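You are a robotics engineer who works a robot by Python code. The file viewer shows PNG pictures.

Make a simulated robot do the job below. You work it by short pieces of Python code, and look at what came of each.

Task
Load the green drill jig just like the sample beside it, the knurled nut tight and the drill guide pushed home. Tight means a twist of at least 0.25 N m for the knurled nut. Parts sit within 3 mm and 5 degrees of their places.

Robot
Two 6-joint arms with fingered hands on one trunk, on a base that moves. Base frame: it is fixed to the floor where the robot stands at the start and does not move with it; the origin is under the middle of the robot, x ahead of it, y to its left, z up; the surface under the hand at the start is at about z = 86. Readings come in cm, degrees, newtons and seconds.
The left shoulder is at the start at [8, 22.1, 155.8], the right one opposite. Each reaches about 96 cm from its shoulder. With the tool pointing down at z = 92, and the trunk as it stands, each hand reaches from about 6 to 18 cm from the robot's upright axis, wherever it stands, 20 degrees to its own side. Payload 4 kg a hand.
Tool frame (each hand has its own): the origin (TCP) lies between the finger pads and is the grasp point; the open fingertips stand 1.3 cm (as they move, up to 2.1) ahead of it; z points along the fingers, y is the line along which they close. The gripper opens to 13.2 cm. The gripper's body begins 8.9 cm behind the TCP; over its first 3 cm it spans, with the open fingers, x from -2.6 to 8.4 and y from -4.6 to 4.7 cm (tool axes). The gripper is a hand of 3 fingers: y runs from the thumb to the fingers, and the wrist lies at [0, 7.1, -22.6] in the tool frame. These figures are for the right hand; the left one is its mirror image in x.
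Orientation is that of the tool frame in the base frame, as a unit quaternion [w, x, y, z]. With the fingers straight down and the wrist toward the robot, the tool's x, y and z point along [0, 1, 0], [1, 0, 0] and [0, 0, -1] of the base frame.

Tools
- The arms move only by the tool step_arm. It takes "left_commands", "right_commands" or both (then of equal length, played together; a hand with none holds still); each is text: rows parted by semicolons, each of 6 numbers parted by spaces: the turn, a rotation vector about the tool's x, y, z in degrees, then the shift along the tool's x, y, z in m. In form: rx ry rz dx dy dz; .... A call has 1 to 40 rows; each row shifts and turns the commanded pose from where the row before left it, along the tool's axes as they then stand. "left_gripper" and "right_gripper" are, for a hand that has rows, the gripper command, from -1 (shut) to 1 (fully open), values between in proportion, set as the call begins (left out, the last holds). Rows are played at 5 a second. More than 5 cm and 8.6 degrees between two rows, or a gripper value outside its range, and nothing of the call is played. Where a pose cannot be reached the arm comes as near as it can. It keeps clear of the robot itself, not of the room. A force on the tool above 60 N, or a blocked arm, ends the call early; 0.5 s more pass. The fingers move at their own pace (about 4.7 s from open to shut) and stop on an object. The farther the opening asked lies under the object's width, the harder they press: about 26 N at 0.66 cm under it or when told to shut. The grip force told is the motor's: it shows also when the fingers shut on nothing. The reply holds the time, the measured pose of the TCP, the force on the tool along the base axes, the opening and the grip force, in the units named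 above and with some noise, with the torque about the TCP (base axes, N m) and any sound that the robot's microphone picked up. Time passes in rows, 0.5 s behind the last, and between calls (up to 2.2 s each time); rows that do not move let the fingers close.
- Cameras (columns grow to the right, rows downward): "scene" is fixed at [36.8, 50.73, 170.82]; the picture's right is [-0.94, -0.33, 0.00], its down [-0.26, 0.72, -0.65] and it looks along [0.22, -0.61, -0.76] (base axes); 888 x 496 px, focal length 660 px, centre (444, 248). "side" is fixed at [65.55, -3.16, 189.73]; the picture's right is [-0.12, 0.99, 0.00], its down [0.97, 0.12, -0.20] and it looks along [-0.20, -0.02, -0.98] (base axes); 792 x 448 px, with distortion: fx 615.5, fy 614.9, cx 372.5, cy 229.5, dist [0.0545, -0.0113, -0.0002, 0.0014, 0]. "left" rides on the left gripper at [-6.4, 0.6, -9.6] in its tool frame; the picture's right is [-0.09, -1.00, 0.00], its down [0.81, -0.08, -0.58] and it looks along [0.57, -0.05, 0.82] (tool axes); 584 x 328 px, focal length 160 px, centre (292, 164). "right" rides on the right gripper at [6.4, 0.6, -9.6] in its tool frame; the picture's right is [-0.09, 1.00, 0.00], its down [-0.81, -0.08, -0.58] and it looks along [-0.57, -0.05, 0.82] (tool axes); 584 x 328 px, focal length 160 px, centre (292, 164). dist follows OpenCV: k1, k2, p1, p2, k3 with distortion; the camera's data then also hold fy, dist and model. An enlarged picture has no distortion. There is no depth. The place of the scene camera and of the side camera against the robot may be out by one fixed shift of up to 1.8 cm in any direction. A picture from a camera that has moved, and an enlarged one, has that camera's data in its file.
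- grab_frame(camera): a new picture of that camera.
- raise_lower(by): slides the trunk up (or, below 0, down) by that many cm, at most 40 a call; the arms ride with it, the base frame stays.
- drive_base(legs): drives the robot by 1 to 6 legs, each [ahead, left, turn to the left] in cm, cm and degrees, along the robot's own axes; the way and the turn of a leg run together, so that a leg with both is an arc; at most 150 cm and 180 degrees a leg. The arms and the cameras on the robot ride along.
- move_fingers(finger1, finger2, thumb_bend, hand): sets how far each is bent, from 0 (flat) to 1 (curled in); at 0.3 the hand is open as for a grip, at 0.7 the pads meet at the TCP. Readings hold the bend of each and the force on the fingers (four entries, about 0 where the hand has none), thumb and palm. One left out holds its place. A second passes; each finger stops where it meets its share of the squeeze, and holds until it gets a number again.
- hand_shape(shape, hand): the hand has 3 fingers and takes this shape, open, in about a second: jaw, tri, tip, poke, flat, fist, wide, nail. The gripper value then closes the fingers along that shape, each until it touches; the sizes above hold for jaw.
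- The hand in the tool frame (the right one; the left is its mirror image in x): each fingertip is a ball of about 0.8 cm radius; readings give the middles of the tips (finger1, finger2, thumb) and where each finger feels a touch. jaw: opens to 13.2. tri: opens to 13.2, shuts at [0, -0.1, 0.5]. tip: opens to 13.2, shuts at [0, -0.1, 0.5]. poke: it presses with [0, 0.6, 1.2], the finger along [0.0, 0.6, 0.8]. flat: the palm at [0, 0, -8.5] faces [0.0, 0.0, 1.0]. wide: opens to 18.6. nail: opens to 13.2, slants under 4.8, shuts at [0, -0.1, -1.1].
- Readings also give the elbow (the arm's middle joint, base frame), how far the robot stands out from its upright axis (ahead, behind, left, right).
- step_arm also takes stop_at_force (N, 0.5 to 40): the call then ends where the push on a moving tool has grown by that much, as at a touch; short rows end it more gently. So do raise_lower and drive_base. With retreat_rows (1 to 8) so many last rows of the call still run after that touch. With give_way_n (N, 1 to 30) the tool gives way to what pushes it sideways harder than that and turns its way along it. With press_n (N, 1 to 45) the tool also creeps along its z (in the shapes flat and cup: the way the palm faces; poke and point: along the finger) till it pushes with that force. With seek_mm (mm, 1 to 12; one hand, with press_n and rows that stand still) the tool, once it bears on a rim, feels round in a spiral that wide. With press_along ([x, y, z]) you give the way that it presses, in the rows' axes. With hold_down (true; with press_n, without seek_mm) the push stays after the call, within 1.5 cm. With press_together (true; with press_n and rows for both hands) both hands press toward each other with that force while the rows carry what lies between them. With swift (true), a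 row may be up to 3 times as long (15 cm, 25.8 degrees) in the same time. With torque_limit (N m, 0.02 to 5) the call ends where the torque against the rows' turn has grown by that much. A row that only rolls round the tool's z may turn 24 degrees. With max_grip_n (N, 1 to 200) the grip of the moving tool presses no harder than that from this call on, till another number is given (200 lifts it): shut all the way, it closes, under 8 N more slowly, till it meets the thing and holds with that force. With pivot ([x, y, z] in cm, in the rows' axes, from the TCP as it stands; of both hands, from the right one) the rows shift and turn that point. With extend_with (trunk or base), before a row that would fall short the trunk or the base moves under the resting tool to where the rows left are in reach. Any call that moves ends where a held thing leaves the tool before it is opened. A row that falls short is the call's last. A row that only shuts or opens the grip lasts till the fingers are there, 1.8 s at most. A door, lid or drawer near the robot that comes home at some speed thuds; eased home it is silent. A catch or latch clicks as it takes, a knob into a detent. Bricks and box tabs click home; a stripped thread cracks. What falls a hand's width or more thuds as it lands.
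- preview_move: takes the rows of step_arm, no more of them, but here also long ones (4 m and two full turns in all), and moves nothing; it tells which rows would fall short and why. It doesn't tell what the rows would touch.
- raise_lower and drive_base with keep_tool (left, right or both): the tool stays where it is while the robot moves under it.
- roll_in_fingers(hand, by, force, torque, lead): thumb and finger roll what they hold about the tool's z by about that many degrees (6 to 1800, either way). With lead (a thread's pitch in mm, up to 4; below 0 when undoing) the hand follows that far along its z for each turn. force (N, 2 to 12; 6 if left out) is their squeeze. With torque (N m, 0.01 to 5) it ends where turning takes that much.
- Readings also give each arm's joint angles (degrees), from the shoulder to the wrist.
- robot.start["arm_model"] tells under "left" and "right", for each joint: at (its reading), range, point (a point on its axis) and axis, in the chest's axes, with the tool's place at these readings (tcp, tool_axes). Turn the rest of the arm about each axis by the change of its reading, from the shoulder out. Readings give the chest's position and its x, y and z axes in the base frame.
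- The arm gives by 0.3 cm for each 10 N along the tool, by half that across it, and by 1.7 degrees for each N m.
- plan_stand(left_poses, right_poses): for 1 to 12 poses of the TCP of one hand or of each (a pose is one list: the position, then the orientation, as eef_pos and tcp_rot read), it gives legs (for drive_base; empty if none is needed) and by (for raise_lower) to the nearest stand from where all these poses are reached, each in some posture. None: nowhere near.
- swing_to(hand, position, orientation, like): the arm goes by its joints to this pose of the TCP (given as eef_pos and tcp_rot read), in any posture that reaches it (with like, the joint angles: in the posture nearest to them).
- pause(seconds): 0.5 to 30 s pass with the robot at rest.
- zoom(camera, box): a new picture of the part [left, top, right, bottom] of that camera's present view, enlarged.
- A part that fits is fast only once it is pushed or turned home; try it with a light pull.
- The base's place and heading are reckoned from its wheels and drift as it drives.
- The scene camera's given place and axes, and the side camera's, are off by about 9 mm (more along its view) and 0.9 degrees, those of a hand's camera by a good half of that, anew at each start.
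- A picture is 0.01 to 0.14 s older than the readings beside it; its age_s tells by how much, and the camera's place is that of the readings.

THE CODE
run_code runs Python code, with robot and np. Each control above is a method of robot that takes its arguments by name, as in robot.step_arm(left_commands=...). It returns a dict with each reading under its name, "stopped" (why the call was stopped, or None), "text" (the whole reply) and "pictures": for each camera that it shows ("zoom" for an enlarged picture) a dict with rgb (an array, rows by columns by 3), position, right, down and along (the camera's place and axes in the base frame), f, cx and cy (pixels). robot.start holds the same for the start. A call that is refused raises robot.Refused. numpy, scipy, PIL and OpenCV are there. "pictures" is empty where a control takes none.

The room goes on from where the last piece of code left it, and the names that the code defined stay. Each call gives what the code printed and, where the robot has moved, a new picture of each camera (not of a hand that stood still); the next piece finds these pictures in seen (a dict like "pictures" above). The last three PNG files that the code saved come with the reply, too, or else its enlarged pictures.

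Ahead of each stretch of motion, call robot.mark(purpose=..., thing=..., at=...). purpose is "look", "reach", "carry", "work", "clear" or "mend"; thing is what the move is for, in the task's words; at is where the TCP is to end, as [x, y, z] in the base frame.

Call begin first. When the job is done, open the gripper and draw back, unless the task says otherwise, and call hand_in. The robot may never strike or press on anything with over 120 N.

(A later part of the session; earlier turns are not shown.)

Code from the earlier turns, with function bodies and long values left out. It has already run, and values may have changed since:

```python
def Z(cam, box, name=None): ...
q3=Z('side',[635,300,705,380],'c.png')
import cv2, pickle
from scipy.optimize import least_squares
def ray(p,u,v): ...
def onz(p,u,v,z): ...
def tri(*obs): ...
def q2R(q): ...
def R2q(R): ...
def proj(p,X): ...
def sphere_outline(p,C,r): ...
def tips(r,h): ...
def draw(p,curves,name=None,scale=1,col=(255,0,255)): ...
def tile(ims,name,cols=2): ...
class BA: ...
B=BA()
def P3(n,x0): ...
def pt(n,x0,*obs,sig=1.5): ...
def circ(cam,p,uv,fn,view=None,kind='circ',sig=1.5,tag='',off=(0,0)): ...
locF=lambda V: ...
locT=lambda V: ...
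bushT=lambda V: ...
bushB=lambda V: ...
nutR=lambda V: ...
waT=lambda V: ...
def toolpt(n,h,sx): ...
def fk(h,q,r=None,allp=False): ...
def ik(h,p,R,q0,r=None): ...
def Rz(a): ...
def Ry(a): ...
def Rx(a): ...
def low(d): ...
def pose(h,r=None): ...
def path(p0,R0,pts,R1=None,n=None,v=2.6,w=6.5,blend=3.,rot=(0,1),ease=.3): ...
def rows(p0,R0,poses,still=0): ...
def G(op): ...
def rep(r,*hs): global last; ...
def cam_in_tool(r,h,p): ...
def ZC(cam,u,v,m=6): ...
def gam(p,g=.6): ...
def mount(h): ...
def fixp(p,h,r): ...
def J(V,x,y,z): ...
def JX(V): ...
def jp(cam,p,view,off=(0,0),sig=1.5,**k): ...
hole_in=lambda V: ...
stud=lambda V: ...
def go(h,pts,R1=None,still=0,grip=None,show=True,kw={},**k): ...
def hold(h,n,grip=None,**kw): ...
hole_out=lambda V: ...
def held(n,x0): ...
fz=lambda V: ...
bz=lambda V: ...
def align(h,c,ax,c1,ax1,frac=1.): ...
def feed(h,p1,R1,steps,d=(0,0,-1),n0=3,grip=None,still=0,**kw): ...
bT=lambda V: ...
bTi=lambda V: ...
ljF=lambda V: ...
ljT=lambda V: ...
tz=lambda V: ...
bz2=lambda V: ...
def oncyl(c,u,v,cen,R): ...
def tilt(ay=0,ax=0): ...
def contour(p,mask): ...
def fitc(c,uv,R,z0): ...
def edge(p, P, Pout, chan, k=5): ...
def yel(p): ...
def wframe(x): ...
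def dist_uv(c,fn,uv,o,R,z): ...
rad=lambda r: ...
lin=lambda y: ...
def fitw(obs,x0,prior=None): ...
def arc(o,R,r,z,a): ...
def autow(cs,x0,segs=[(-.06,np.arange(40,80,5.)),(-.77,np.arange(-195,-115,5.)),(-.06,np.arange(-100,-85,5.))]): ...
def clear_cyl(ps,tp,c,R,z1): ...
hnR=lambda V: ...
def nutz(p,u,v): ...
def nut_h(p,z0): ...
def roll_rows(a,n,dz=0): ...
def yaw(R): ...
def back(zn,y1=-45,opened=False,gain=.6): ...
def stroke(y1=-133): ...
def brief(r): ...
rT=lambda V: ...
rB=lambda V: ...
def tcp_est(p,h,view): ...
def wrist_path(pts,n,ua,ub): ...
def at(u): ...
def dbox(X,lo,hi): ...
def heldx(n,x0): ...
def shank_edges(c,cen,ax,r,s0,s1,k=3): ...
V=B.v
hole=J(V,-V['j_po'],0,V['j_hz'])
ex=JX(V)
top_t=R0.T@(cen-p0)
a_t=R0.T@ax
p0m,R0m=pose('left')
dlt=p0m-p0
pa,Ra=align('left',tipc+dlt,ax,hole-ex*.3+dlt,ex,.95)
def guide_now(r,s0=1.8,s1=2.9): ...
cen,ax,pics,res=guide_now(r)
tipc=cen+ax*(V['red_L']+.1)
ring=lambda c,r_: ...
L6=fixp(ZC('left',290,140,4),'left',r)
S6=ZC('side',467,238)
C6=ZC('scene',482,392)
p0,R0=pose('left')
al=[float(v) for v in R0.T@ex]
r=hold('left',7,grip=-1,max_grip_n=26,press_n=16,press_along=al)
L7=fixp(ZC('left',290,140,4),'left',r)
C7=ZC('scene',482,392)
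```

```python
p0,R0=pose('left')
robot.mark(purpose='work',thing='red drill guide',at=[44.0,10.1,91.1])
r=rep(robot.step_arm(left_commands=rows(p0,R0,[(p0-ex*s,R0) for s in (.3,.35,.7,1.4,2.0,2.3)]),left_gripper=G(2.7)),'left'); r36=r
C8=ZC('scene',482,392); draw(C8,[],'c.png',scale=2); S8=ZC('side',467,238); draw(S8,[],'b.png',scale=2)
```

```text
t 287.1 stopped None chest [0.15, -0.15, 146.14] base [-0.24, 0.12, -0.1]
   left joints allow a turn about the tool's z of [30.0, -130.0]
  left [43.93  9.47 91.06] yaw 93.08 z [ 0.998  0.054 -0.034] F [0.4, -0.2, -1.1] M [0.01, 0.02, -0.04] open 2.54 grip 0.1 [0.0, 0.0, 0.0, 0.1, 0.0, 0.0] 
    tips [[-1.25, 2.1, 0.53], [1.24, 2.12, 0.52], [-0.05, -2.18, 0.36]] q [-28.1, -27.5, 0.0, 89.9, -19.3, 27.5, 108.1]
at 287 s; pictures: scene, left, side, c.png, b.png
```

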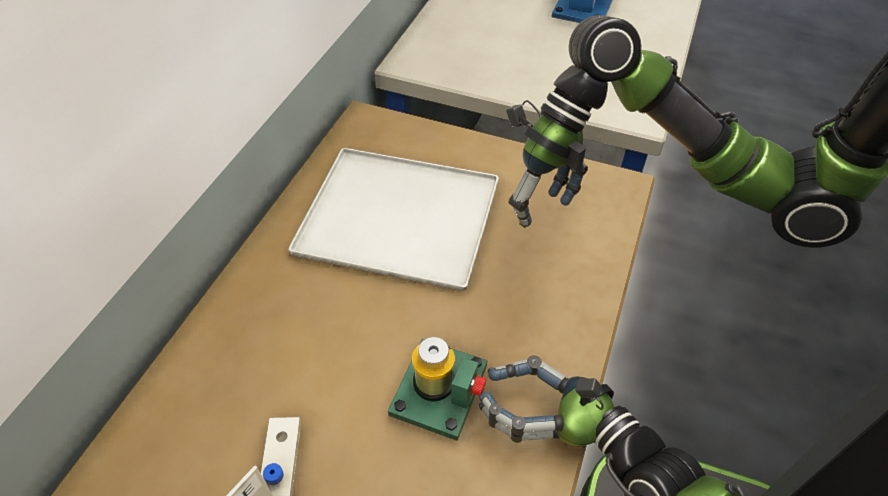

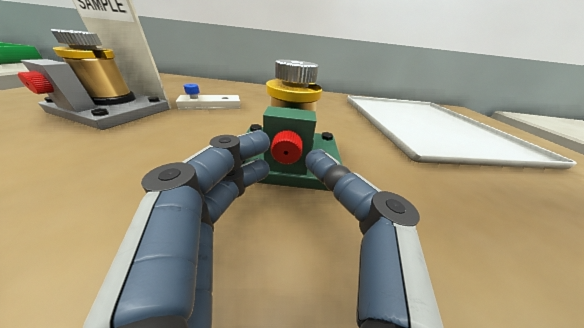

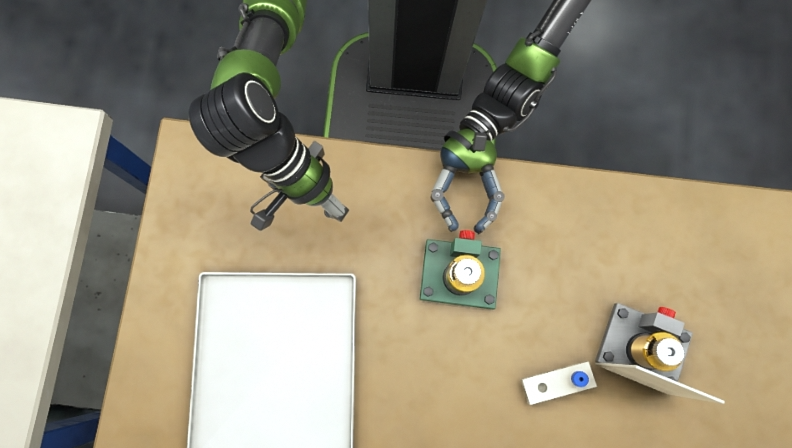

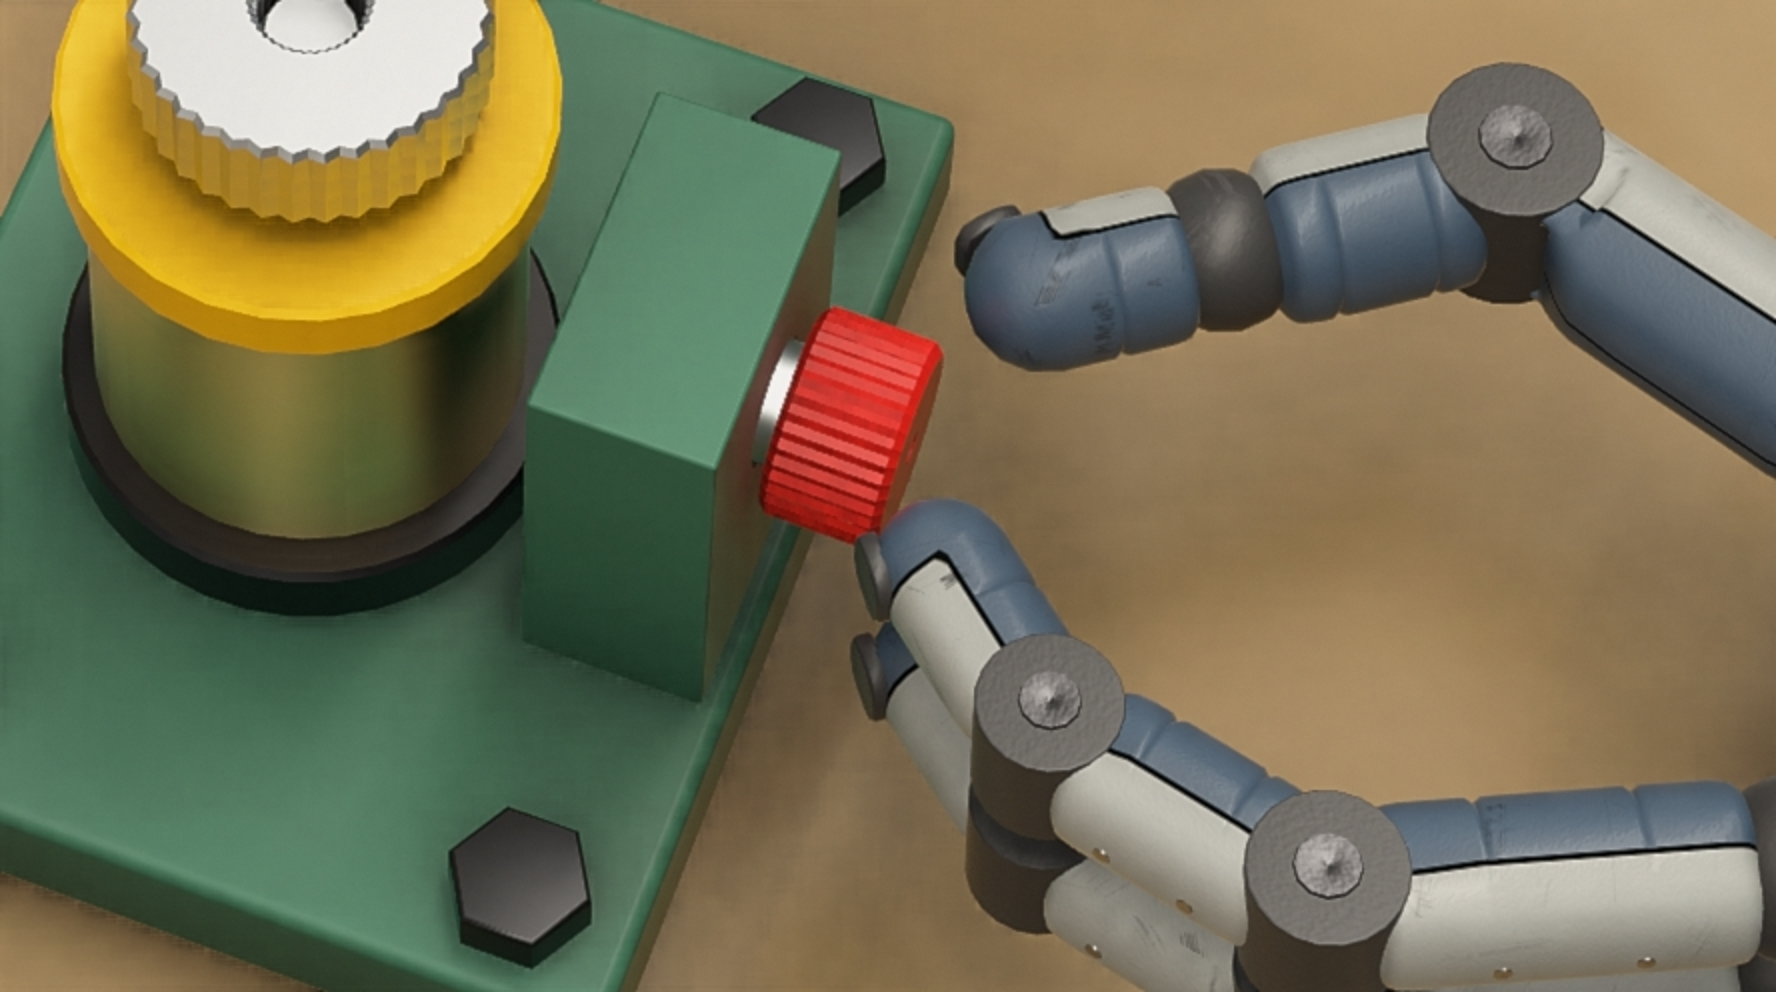

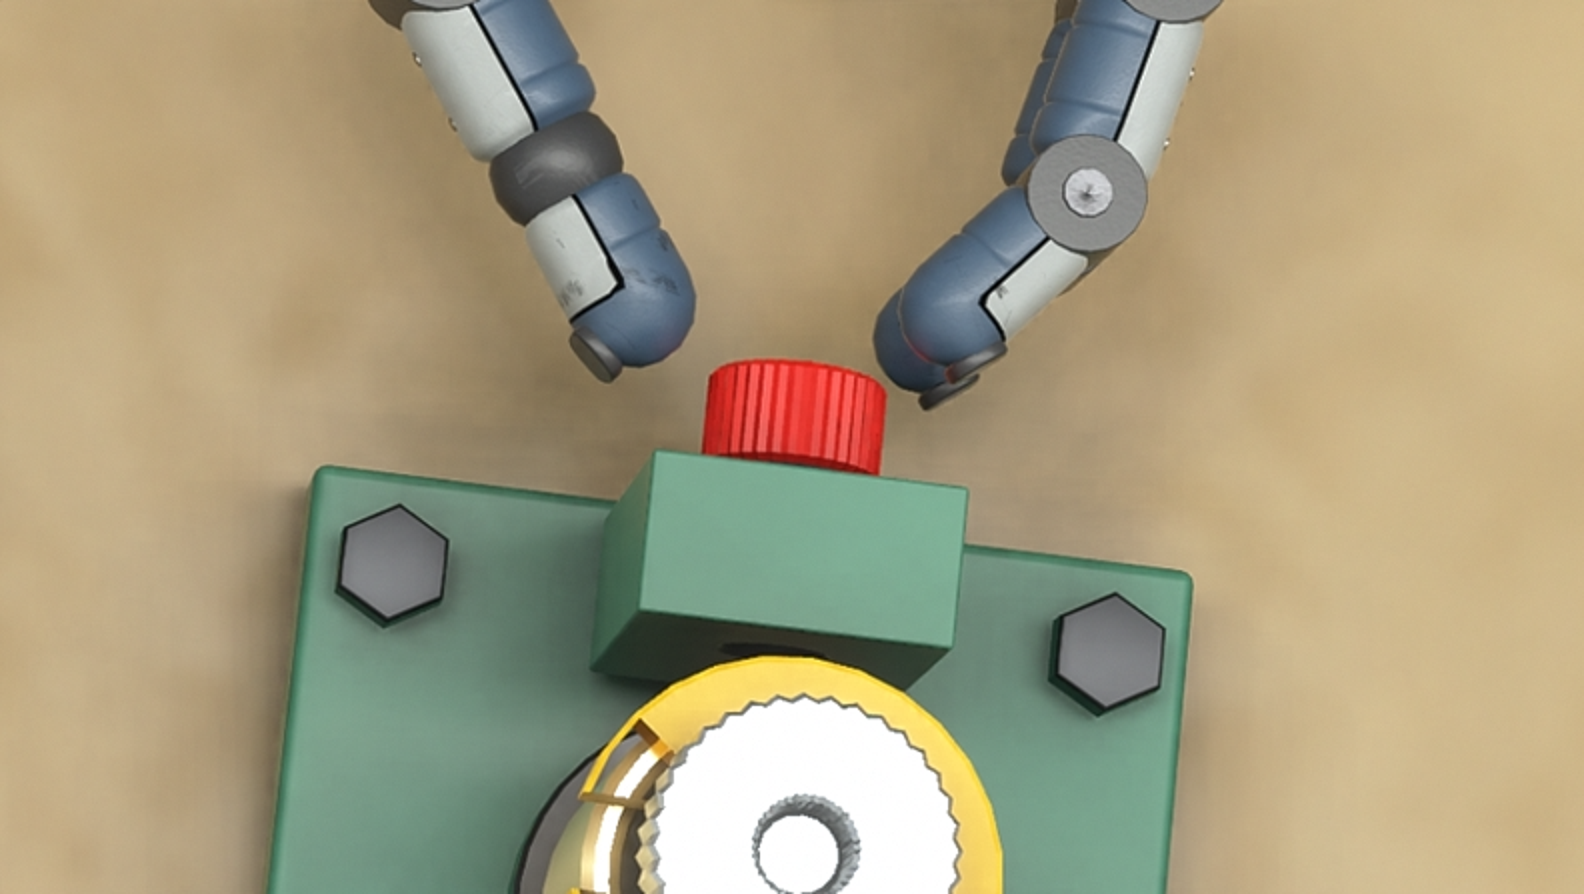

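```python
p0,R0=pose('left'); ey=np.cross([0,0,1],ex)
ps=[(p0-ex*a+ey*b+[0,0,.1*b/.65],R0) for a,b in [(.5,0),(.6,0),(.6,.15),(.6,.4),(.6,.6),(.55,.65)]]
r=rep(robot.step_arm(left_commands=rows(p0,R0,ps),left_gripper=-1,max_grip_n=10),'left')
if r['left_opening']<.6 and max(r['left_finger forces'])<1:
    p0,R0=pose('left')
    r=rep(robot.step_arm(left_commands=rows(p0,R0,[],still=8),press_n=12,press_along=[float(v) for v in R0.T@ex]),'left'); r37=r
C9=ZC('scene',482,392); draw(C9,[],'c.png',scale=2); S9=ZC('side',467,238); draw(S9,[],'b.png',scale=2)
```

```text
t 288.9 stopped None chest [0.13, -0.15, 146.14] base [-0.24, 0.12, -0.1]
   left joints allow a turn about the tool's z of [30.0, -130.0]
  left [43.27 10.04 91.12] yaw 93.08 z [ 0.998  0.054 -0.034] F [0.1, -0.3, 0.0] M [-0.02, -0.02, 0.01] open 0.02 grip 3.6 [0.1, 0.0, 0.0, 0.1, 0.0, 0.0] 
    tips [[-1.17, 0.39, 0.55], [1.2, 0.35, 0.51], [0.05, -0.51, 0.42]] q [-26.7, -28.6, 0.0, 90.6, -21.8, 28.3, 110.2]
t 291.1 stopped None chest [-0.14, -0.12, 146.11] base [-0.24, 0.12, -0.1]
   left_mean force [-7.53, -0.92, 0.72]
   left_touch [None, None, [-0.32, -0.22, 0.83]]
   right_mean force [-0.06, 0.01, -0.05]
   left joints allow a turn about the tool's z of [20.0, -130.0]
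  left [44.  10.1 91.2] yaw 92.91 z [ 0.998  0.051 -0.028] F [-12.6, -1.2, 0.3] M [0.02, -0.04, -0.04] open 0.02 grip 10.2 [0.0, 0.0, 0.0, 0.0, 16.3, 0.1] 
    tips [[-1.17, 0.23, 0.41], [1.2, 0.35, 0.51], [0.03, -0.3, 0.24]] q [-24.6, -27.5, 0.0, 90.0, -26.8, 28.5, 114.6]
at 291 s; pictures: scene, left, side, c.png, b.png
```

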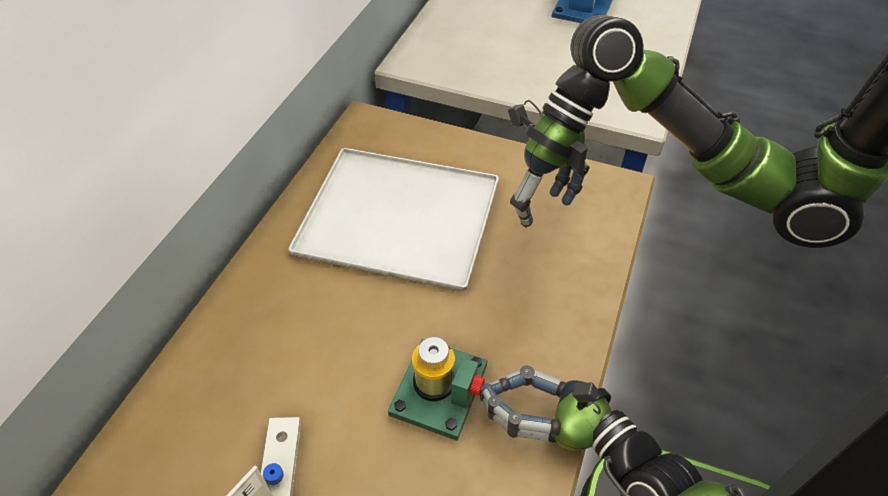

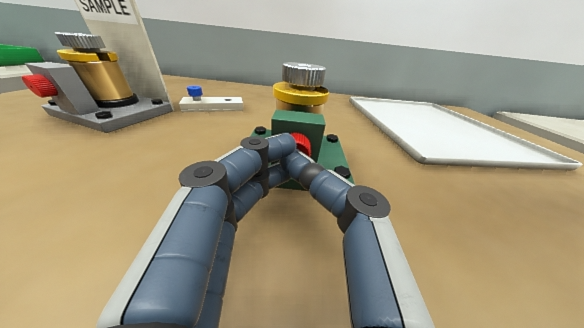

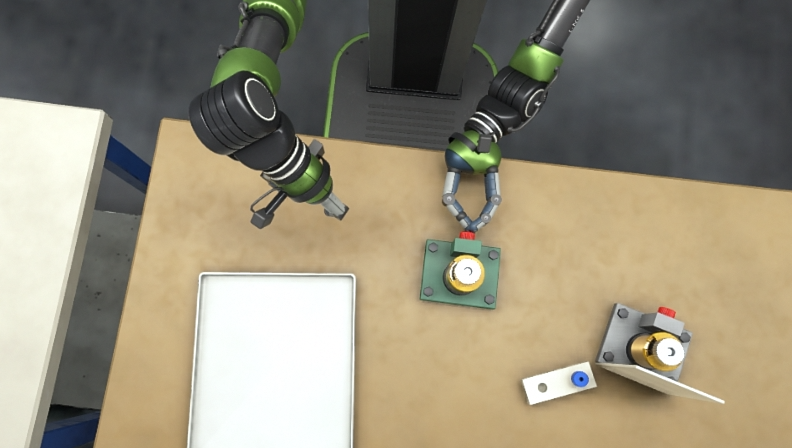

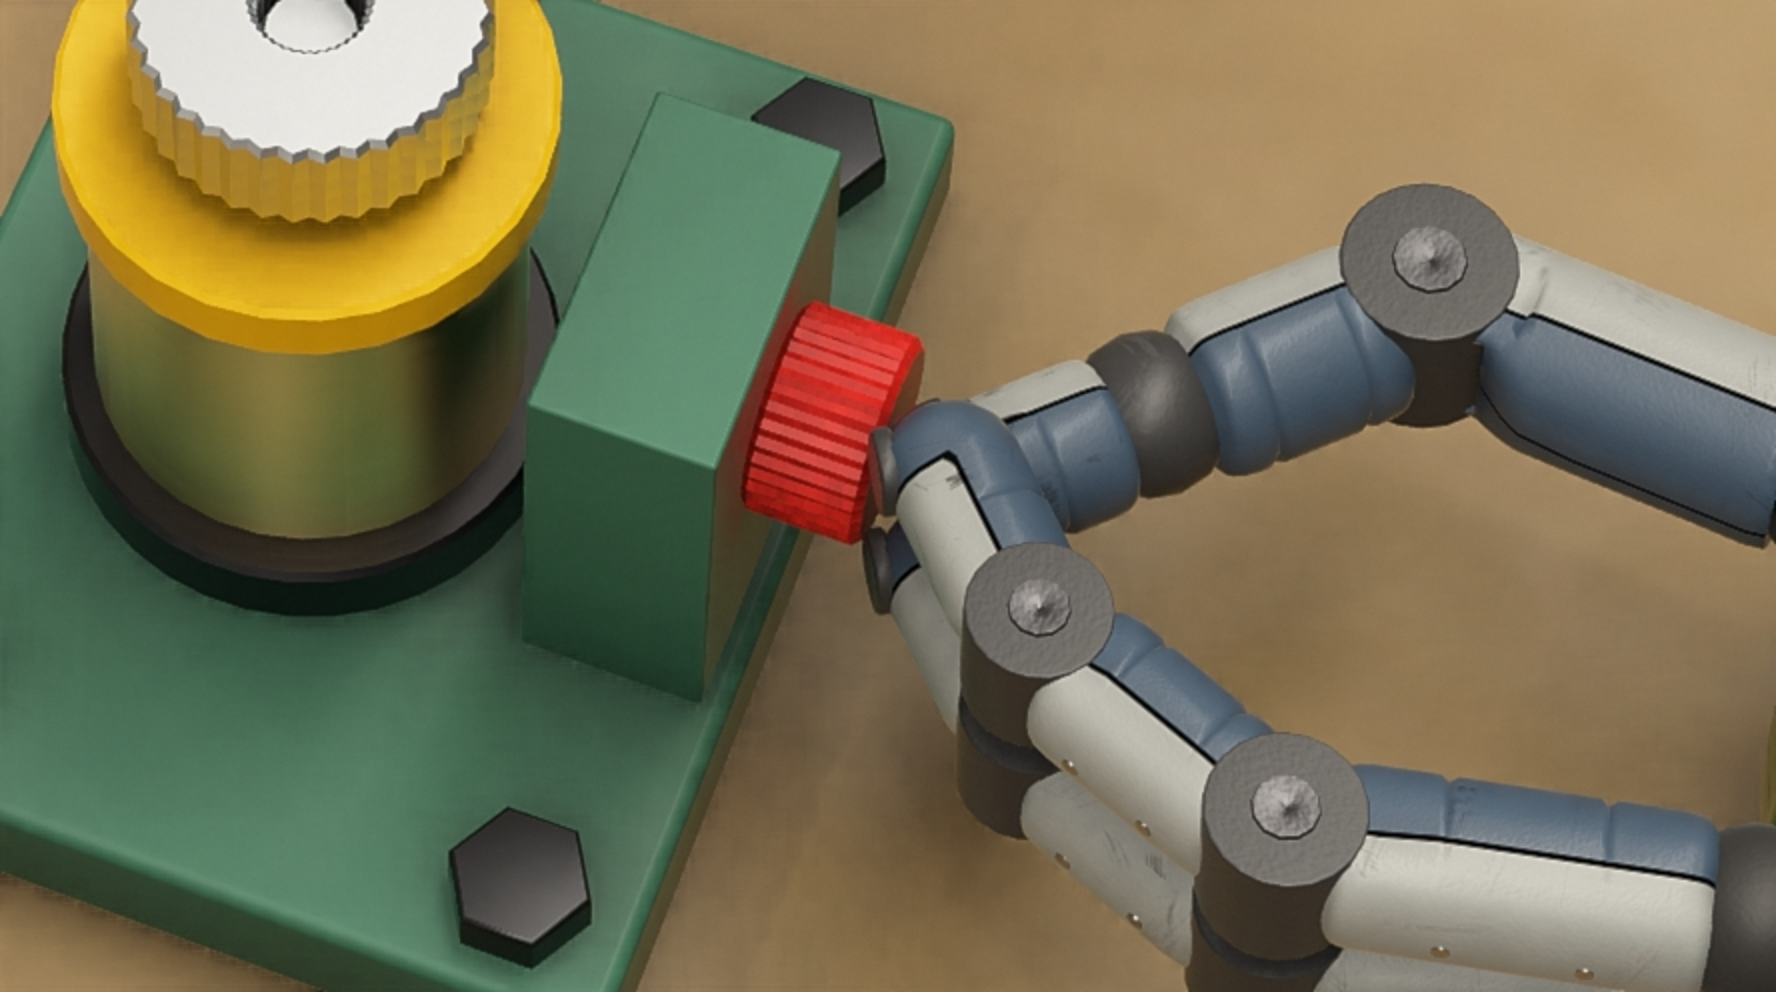

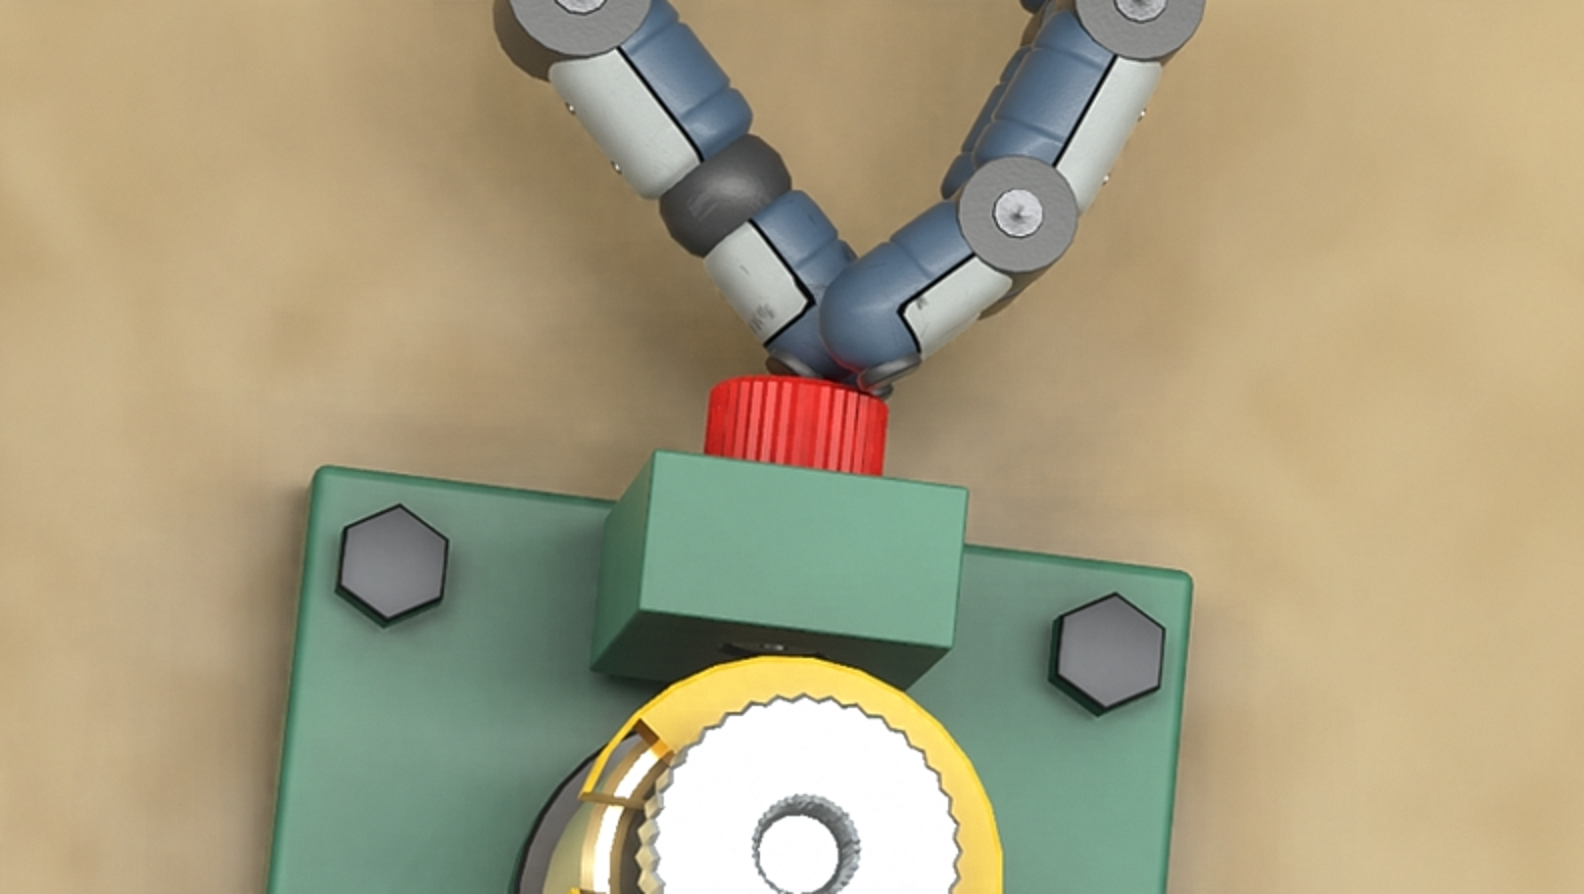

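```python
print([l for l in r['text'].split('\n') if not l.startswith(('left_','right_'))])
def red_contour(p):
    a=p['rgb'].astype(float); m=(a[...,0]>2.2*a[...,1])&(a[...,0]>2.2*a[...,2])&(a[...,0]>70)|((a[...,0]>190)&(a[...,0]>1.7*a[...,1]))
    return contour(p,cv2.morphologyEx(m.astype(np.uint8),cv2.MORPH_CLOSE,np.ones((3,3))))
def head_rings(h,e,g=0):
    y=np.cross([0,0,1],e); t=np.linspace(0,6.28,70)
    return [np.array([h-e*(s+g)+r_*(np.cos(a)*y+np.sin(a)*np.array([0,0,1])) for a in t]) for s,r_ in ((.1,1.19),(1.3,1.19),(1.4,1.09))]
def depth(c,h,e):
    # how far the red outline reaches along the axis, against the model of a head with no gap
    uv=red_contour(c); d=proj(c,h-e*2)[0]-proj(c,h-e)[0]; y=np.cross([0,0,1],e); t=proj(c,h-e+y)[0]-proj(c,h-e)[0]; n=np.array([t[1],-t[0]]); n/=n@d
    return (uv@n).max()-(proj(c,np.vstack(head_rings(h,e)))@n).max()
V=B.v
for nm,p,cam in (('before scene',C8,'scene'),('before side',S8,'side'),('now scene',C9,'scene'),('now side',S9,'side')): print(nm,round(depth(B.corr(p,cam),hole,ex),3))
SS=ZC('side',655,340); c=B.corr(SS,'side'); cq=B.corr(q3,'side')
a_,b_=onz(cq,331,70,V['j_pz']),onz(cq,476,126,V['j_pz']); ys=(b_-a_)/np.linalg.norm(b_-a_); es=np.cross(ys,[0,0,1]); hs=(a_+b_)/2; hs[2]=V['j_hz']
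print('sample',round(depth(c,hs,es),3))
draw(c,[proj(c,x) for x in head_rings(hs,es)],'a.png',scale=2,col=(0,255,255))
c=B.corr(C9,'scene'); draw(c,[proj(c,x) for x in head_rings(hole,ex)],'c.png',scale=2,col=(0,255,255))
c=B.corr(S9,'side'); draw(c,[proj(c,x) for x in head_rings(hole,ex)],'b.png',scale=2,col=(0,255,255))
```

```text
['time: 291.1', "left joints allow a turn about the tool's z of: [20.0, -130.0]", 'trunk travel left (down, up): [-71.4, 12.6]', 'robot x, y, heading: [-0.24, 0.12, -0.1]', 'stands out: [52.5, 29.0, 35.0, 29.4]', 'chest position: [-0.14, -0.12, 146.11]', 'chest axes: [[1.0, 0.0, 0.0008], [0.0, 1.0, 0.0001], [-0.0008, -0.0001, 1.0]]']
before scene 0.121
before side 0.224
now scene -0.075
now side 0.005
sample 0.031
at 291 s; pictures: a.png, c.png, b.png
```

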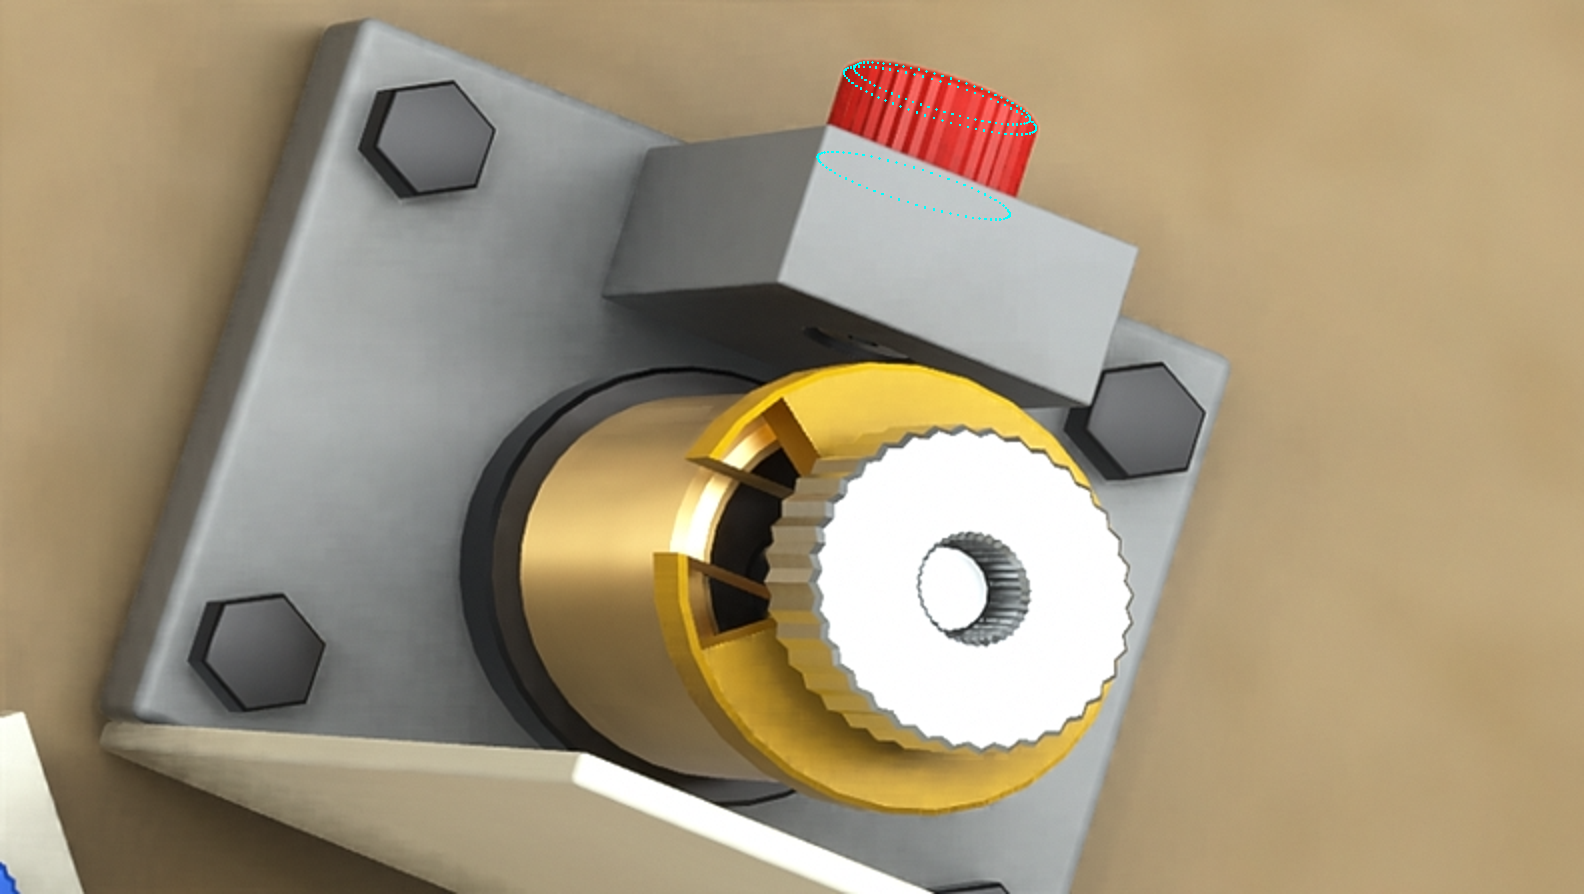

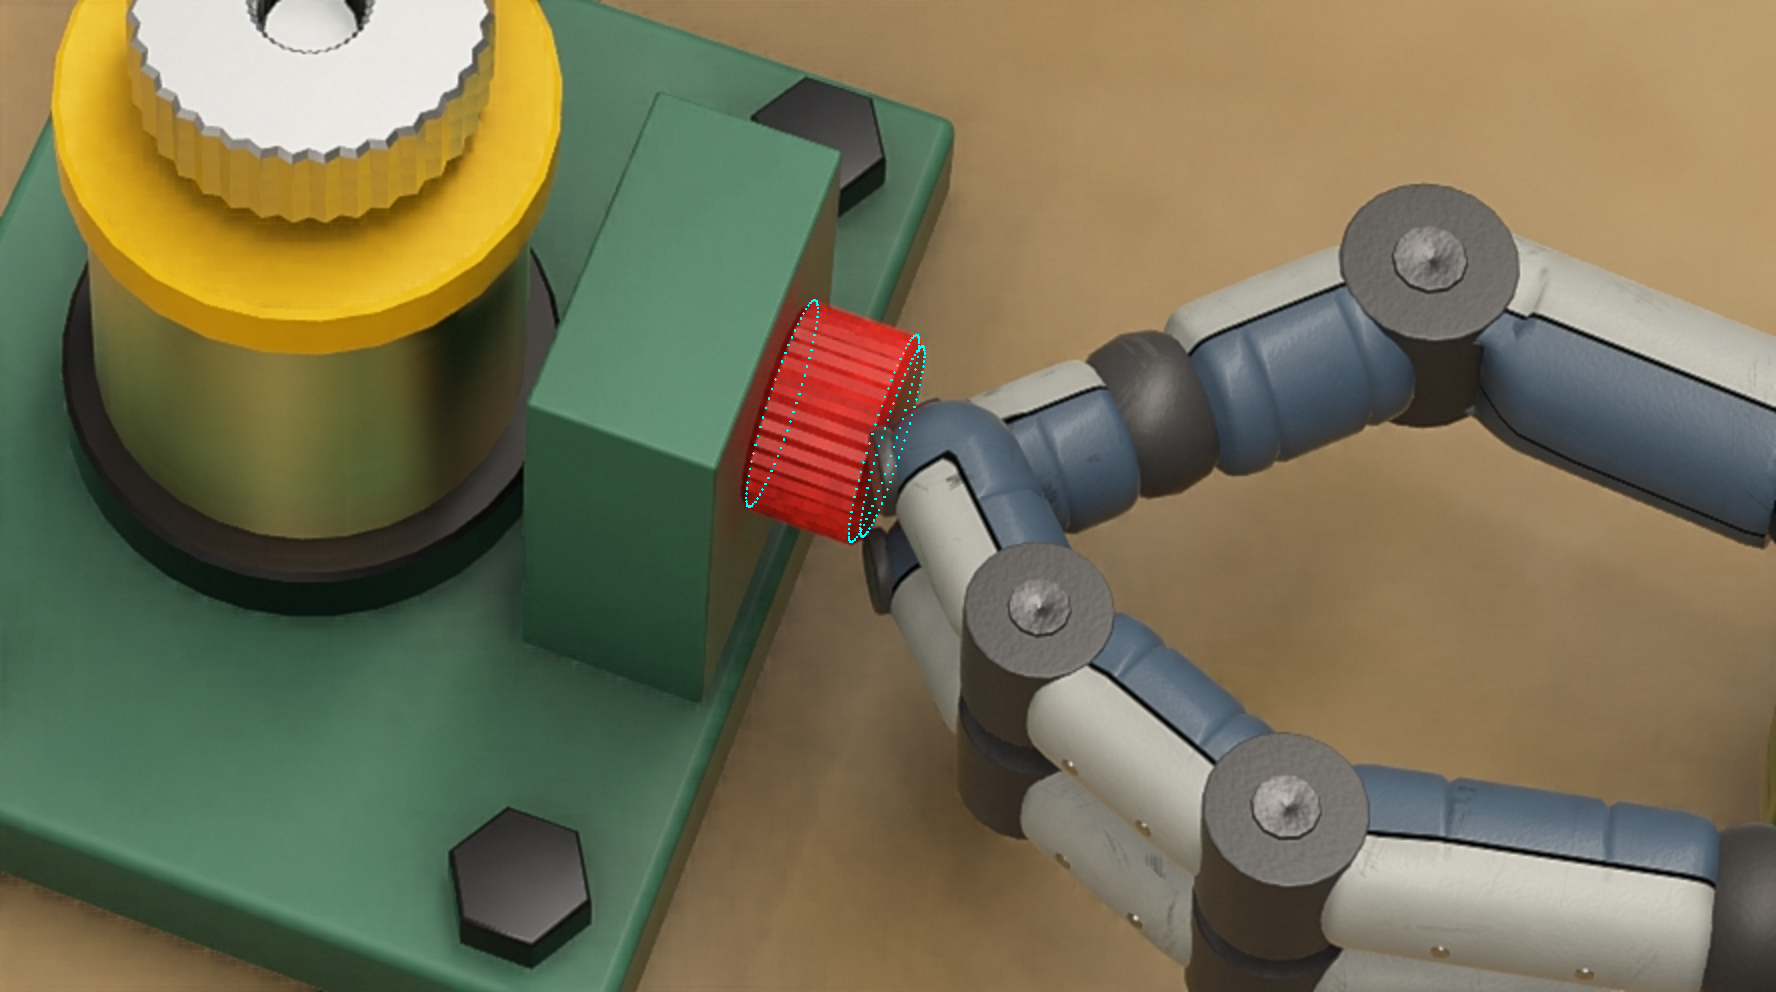

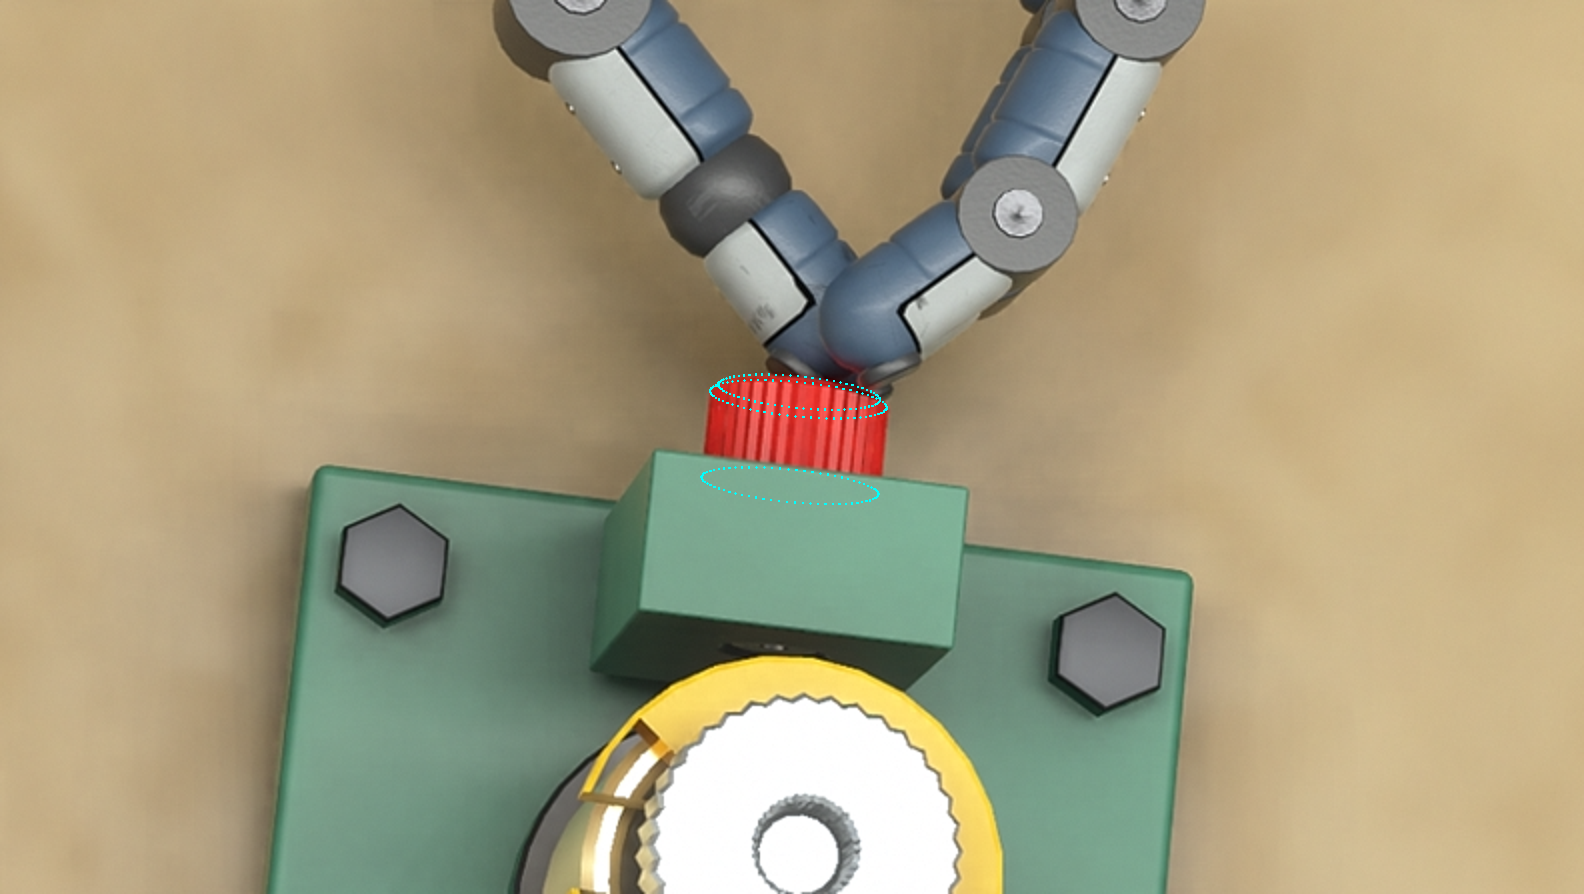

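```python
p0,R0=pose('left'); Rt_=Rz(-2.6)@R0; pc=p0+ex*.55
tg=hole-ex*1.4-Rt_@np.array([.03,.27,0])+[0,.03,-.03]; print(tg)
pb=tg+ex*(43.75-tg[0])
robot.mark(purpose='work',thing='red drill guide',at=list(map(float,tg)))
ps=[(pc-ex*.8,R0)]+path(pc-ex*.8,R0,[pb],Rt_,n=5)+[(pb+ex*s,Rt_) for s in (0,.25,.65,1.0,1.2)]
r=rep(robot.step_arm(left_commands=rows(pc,R0,ps),left_gripper=G(2.8)),'left')
S10=ZC('side',467,238); draw(S10,[],'b.png',scale=2); L8=fixp(ZC('left',290,140,4),'left',r); draw(L8,[],'a.png',scale=2)
print(depth(B.corr(S10,'side'),hole,ex))
```

```text
[45.399  9.392 91.183]
t 293.7 stopped None chest [0.24, 0.02, 146.03] base [-0.24, 0.12, -0.1]
   left joints allow a turn about the tool's z of [20.0, -130.0]
  left [45.19  9.29 91.19] yaw 90.57 z [ 0.999  0.01  -0.034] F [-0.4, 0.0, -0.1] M [0.0, 0.01, 0.02] open 2.82 grip 0.0 [0.0, 0.0, 0.0, 0.1, 0.0, 0.0] 
    tips [[-1.22, 2.17, 0.43], [1.05, 2.17, 0.47], [0.03, -2.3, 0.38]] q [-22.2, -26.4, 0.0, 89.7, -36.3, 30.2, 123.1]
0.05593612047613972
at 294 s; pictures: scene, left, side, b.png, a.png
```

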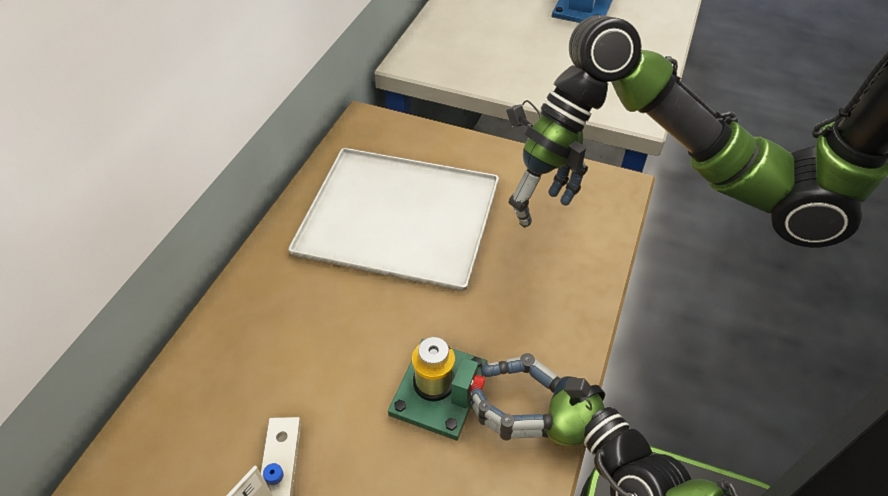

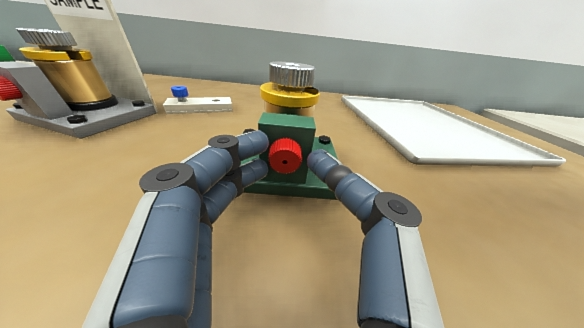

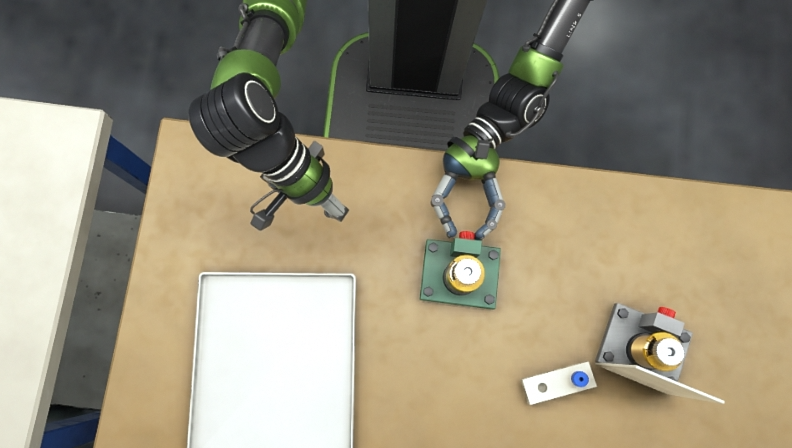

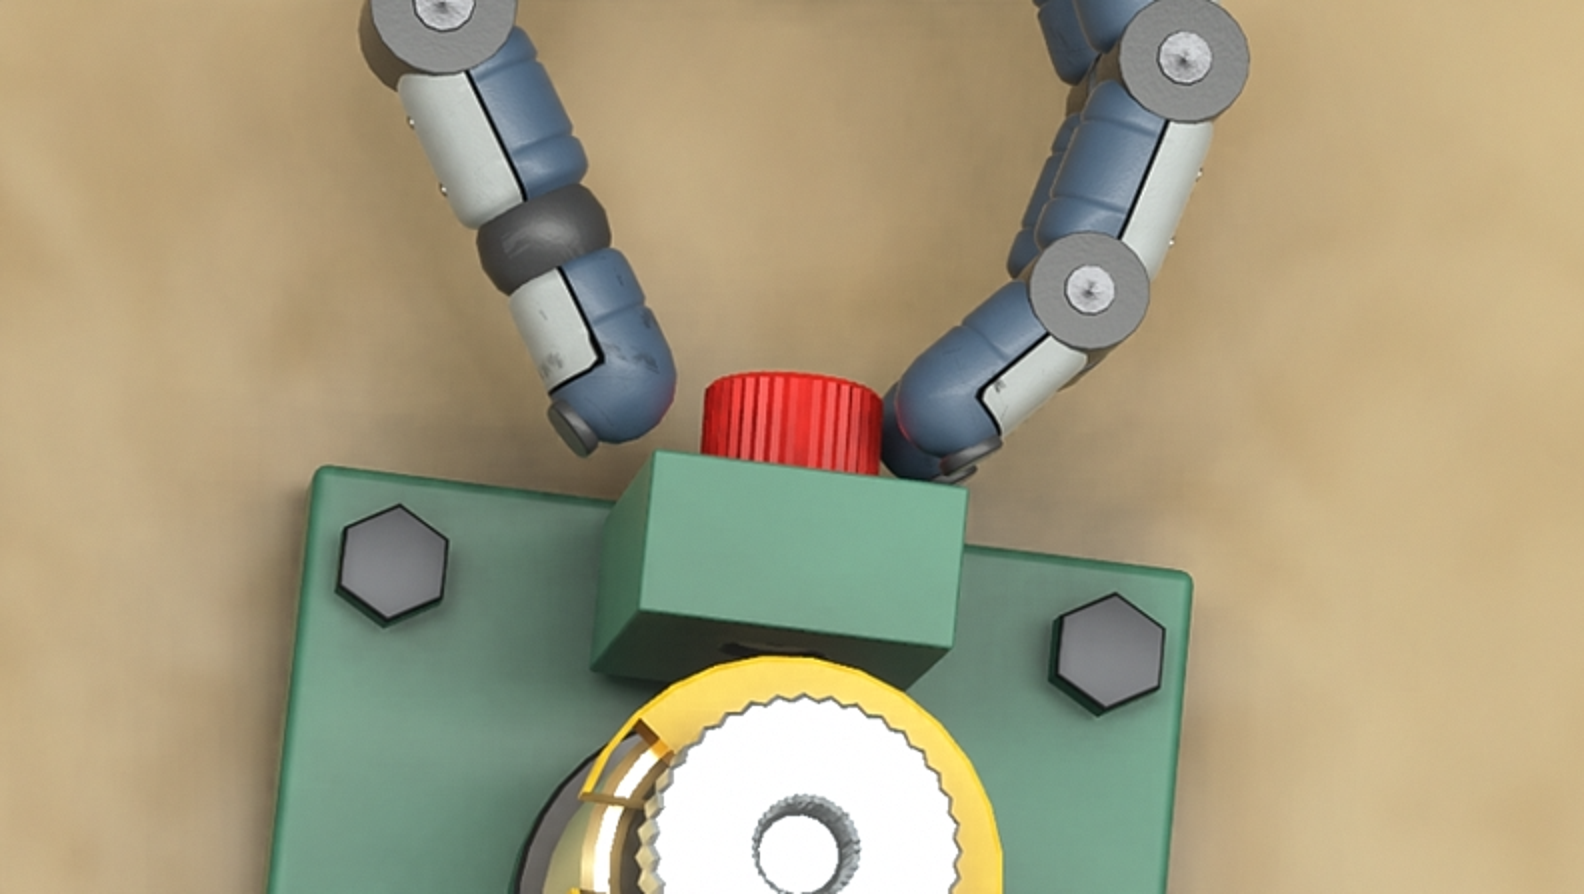

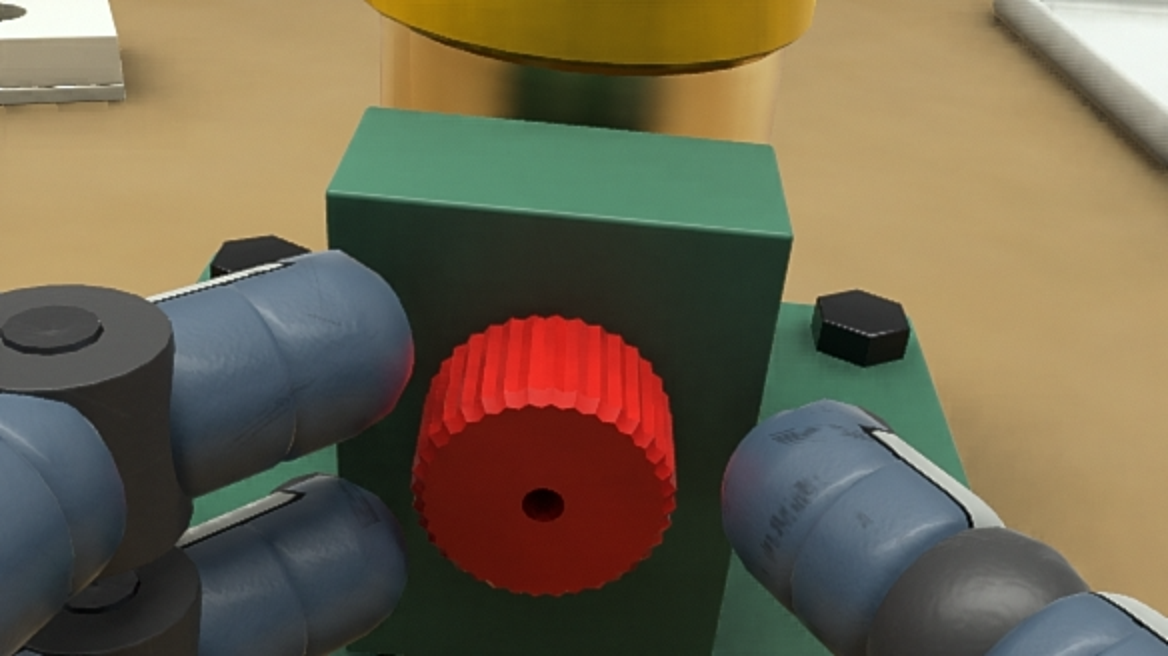

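```python
p0,R0=pose('left')
r=rep(robot.step_arm(left_commands=rows(p0,R0,[(p0+ex*.16,R0)],still=4),left_gripper=-1,max_grip_n=12),'left')
Sa=ZC('side',467,238); print('gripped',depth(B.corr(Sa,'side'),hole,ex))
if r['left_opening']>1.5 and r['left_finger_force']>6:
    p0,R0=pose('left')
    r=rep(robot.step_arm(left_commands=rows(p0,R0,[(p0-ex*s,R0) for s in (.05,.1,.15,.2)],still=2),stop_at_force=2.5),'left')
Sb=ZC('side',467,238); print('pulled',depth(B.corr(Sb,'side'),hole,ex)); draw(Sb,[],'b.png',scale=2); Cb=ZC('scene',482,392); draw(Cb,[],'c.png',scale=2)
```

```text
t 294.8 stopped None chest [0.26, 0.01, 146.03] base [-0.24, 0.12, -0.1]
   left_mean force [-0.07, 0.25, 0.14]
   left_touch [[-0.69, 1.08, 0.5], [0.7, 1.17, 0.52], [0.06, -1.09, 0.45]]
   right_mean force [0.41, -0.07, -0.01]
   left joints allow a turn about the tool's z of [20.0, -130.0]
  left [45.2   9.39 91.27] yaw 90.57 z [ 0.999  0.01  -0.034] F [0.5, 0.1, -0.7] M [-0.03, 0.01, 0.03] open 1.68 grip 9.1 [3.7, 4.6, 0.1, 0.0, 7.8, 0.0] 
    tips [[-1.19, 1.49, 0.46], [1.11, 1.63, 0.44], [-0.03, -1.61, 0.27]] q [-22.0, -26.3, 0.0, 89.5, -36.5, 30.2, 123.2]
gripped 0.08683404831252561
t 296.2 stopped None chest [0.26, 0.04, 146.03] base [-0.24, 0.12, -0.1]
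   left_mean force [0.74, 0.76, 0.13]
   left_touch [[-0.7, 1.07, 0.54], [0.82, 1.16, 0.52], [0.14, -0.97, 0.4]]
   right_mean force [0.01, 0.35, 0.14]
   left joints allow a turn about the tool's z of [20.0, -130.0]
  left [45.12  9.41 91.2 ] yaw 90.57 z [ 0.999  0.01  -0.034] F [0.0, 1.4, -0.3] M [-0.03, -0.02, 0.0] open 1.64 grip 9.9 [4.1, 5.8, 0.1, 0.1, 7.9, 0.1] 
    tips [[-1.19, 1.49, 0.46], [1.11, 1.63, 0.44], [-0.03, -1.61, 0.27]] q [-22.4, -26.4, 0.0, 89.7, -35.9, 30.0, 122.8]
pulled 0.1660163416452014
at 296 s; pictures: scene, left, side, b.png, c.png
```

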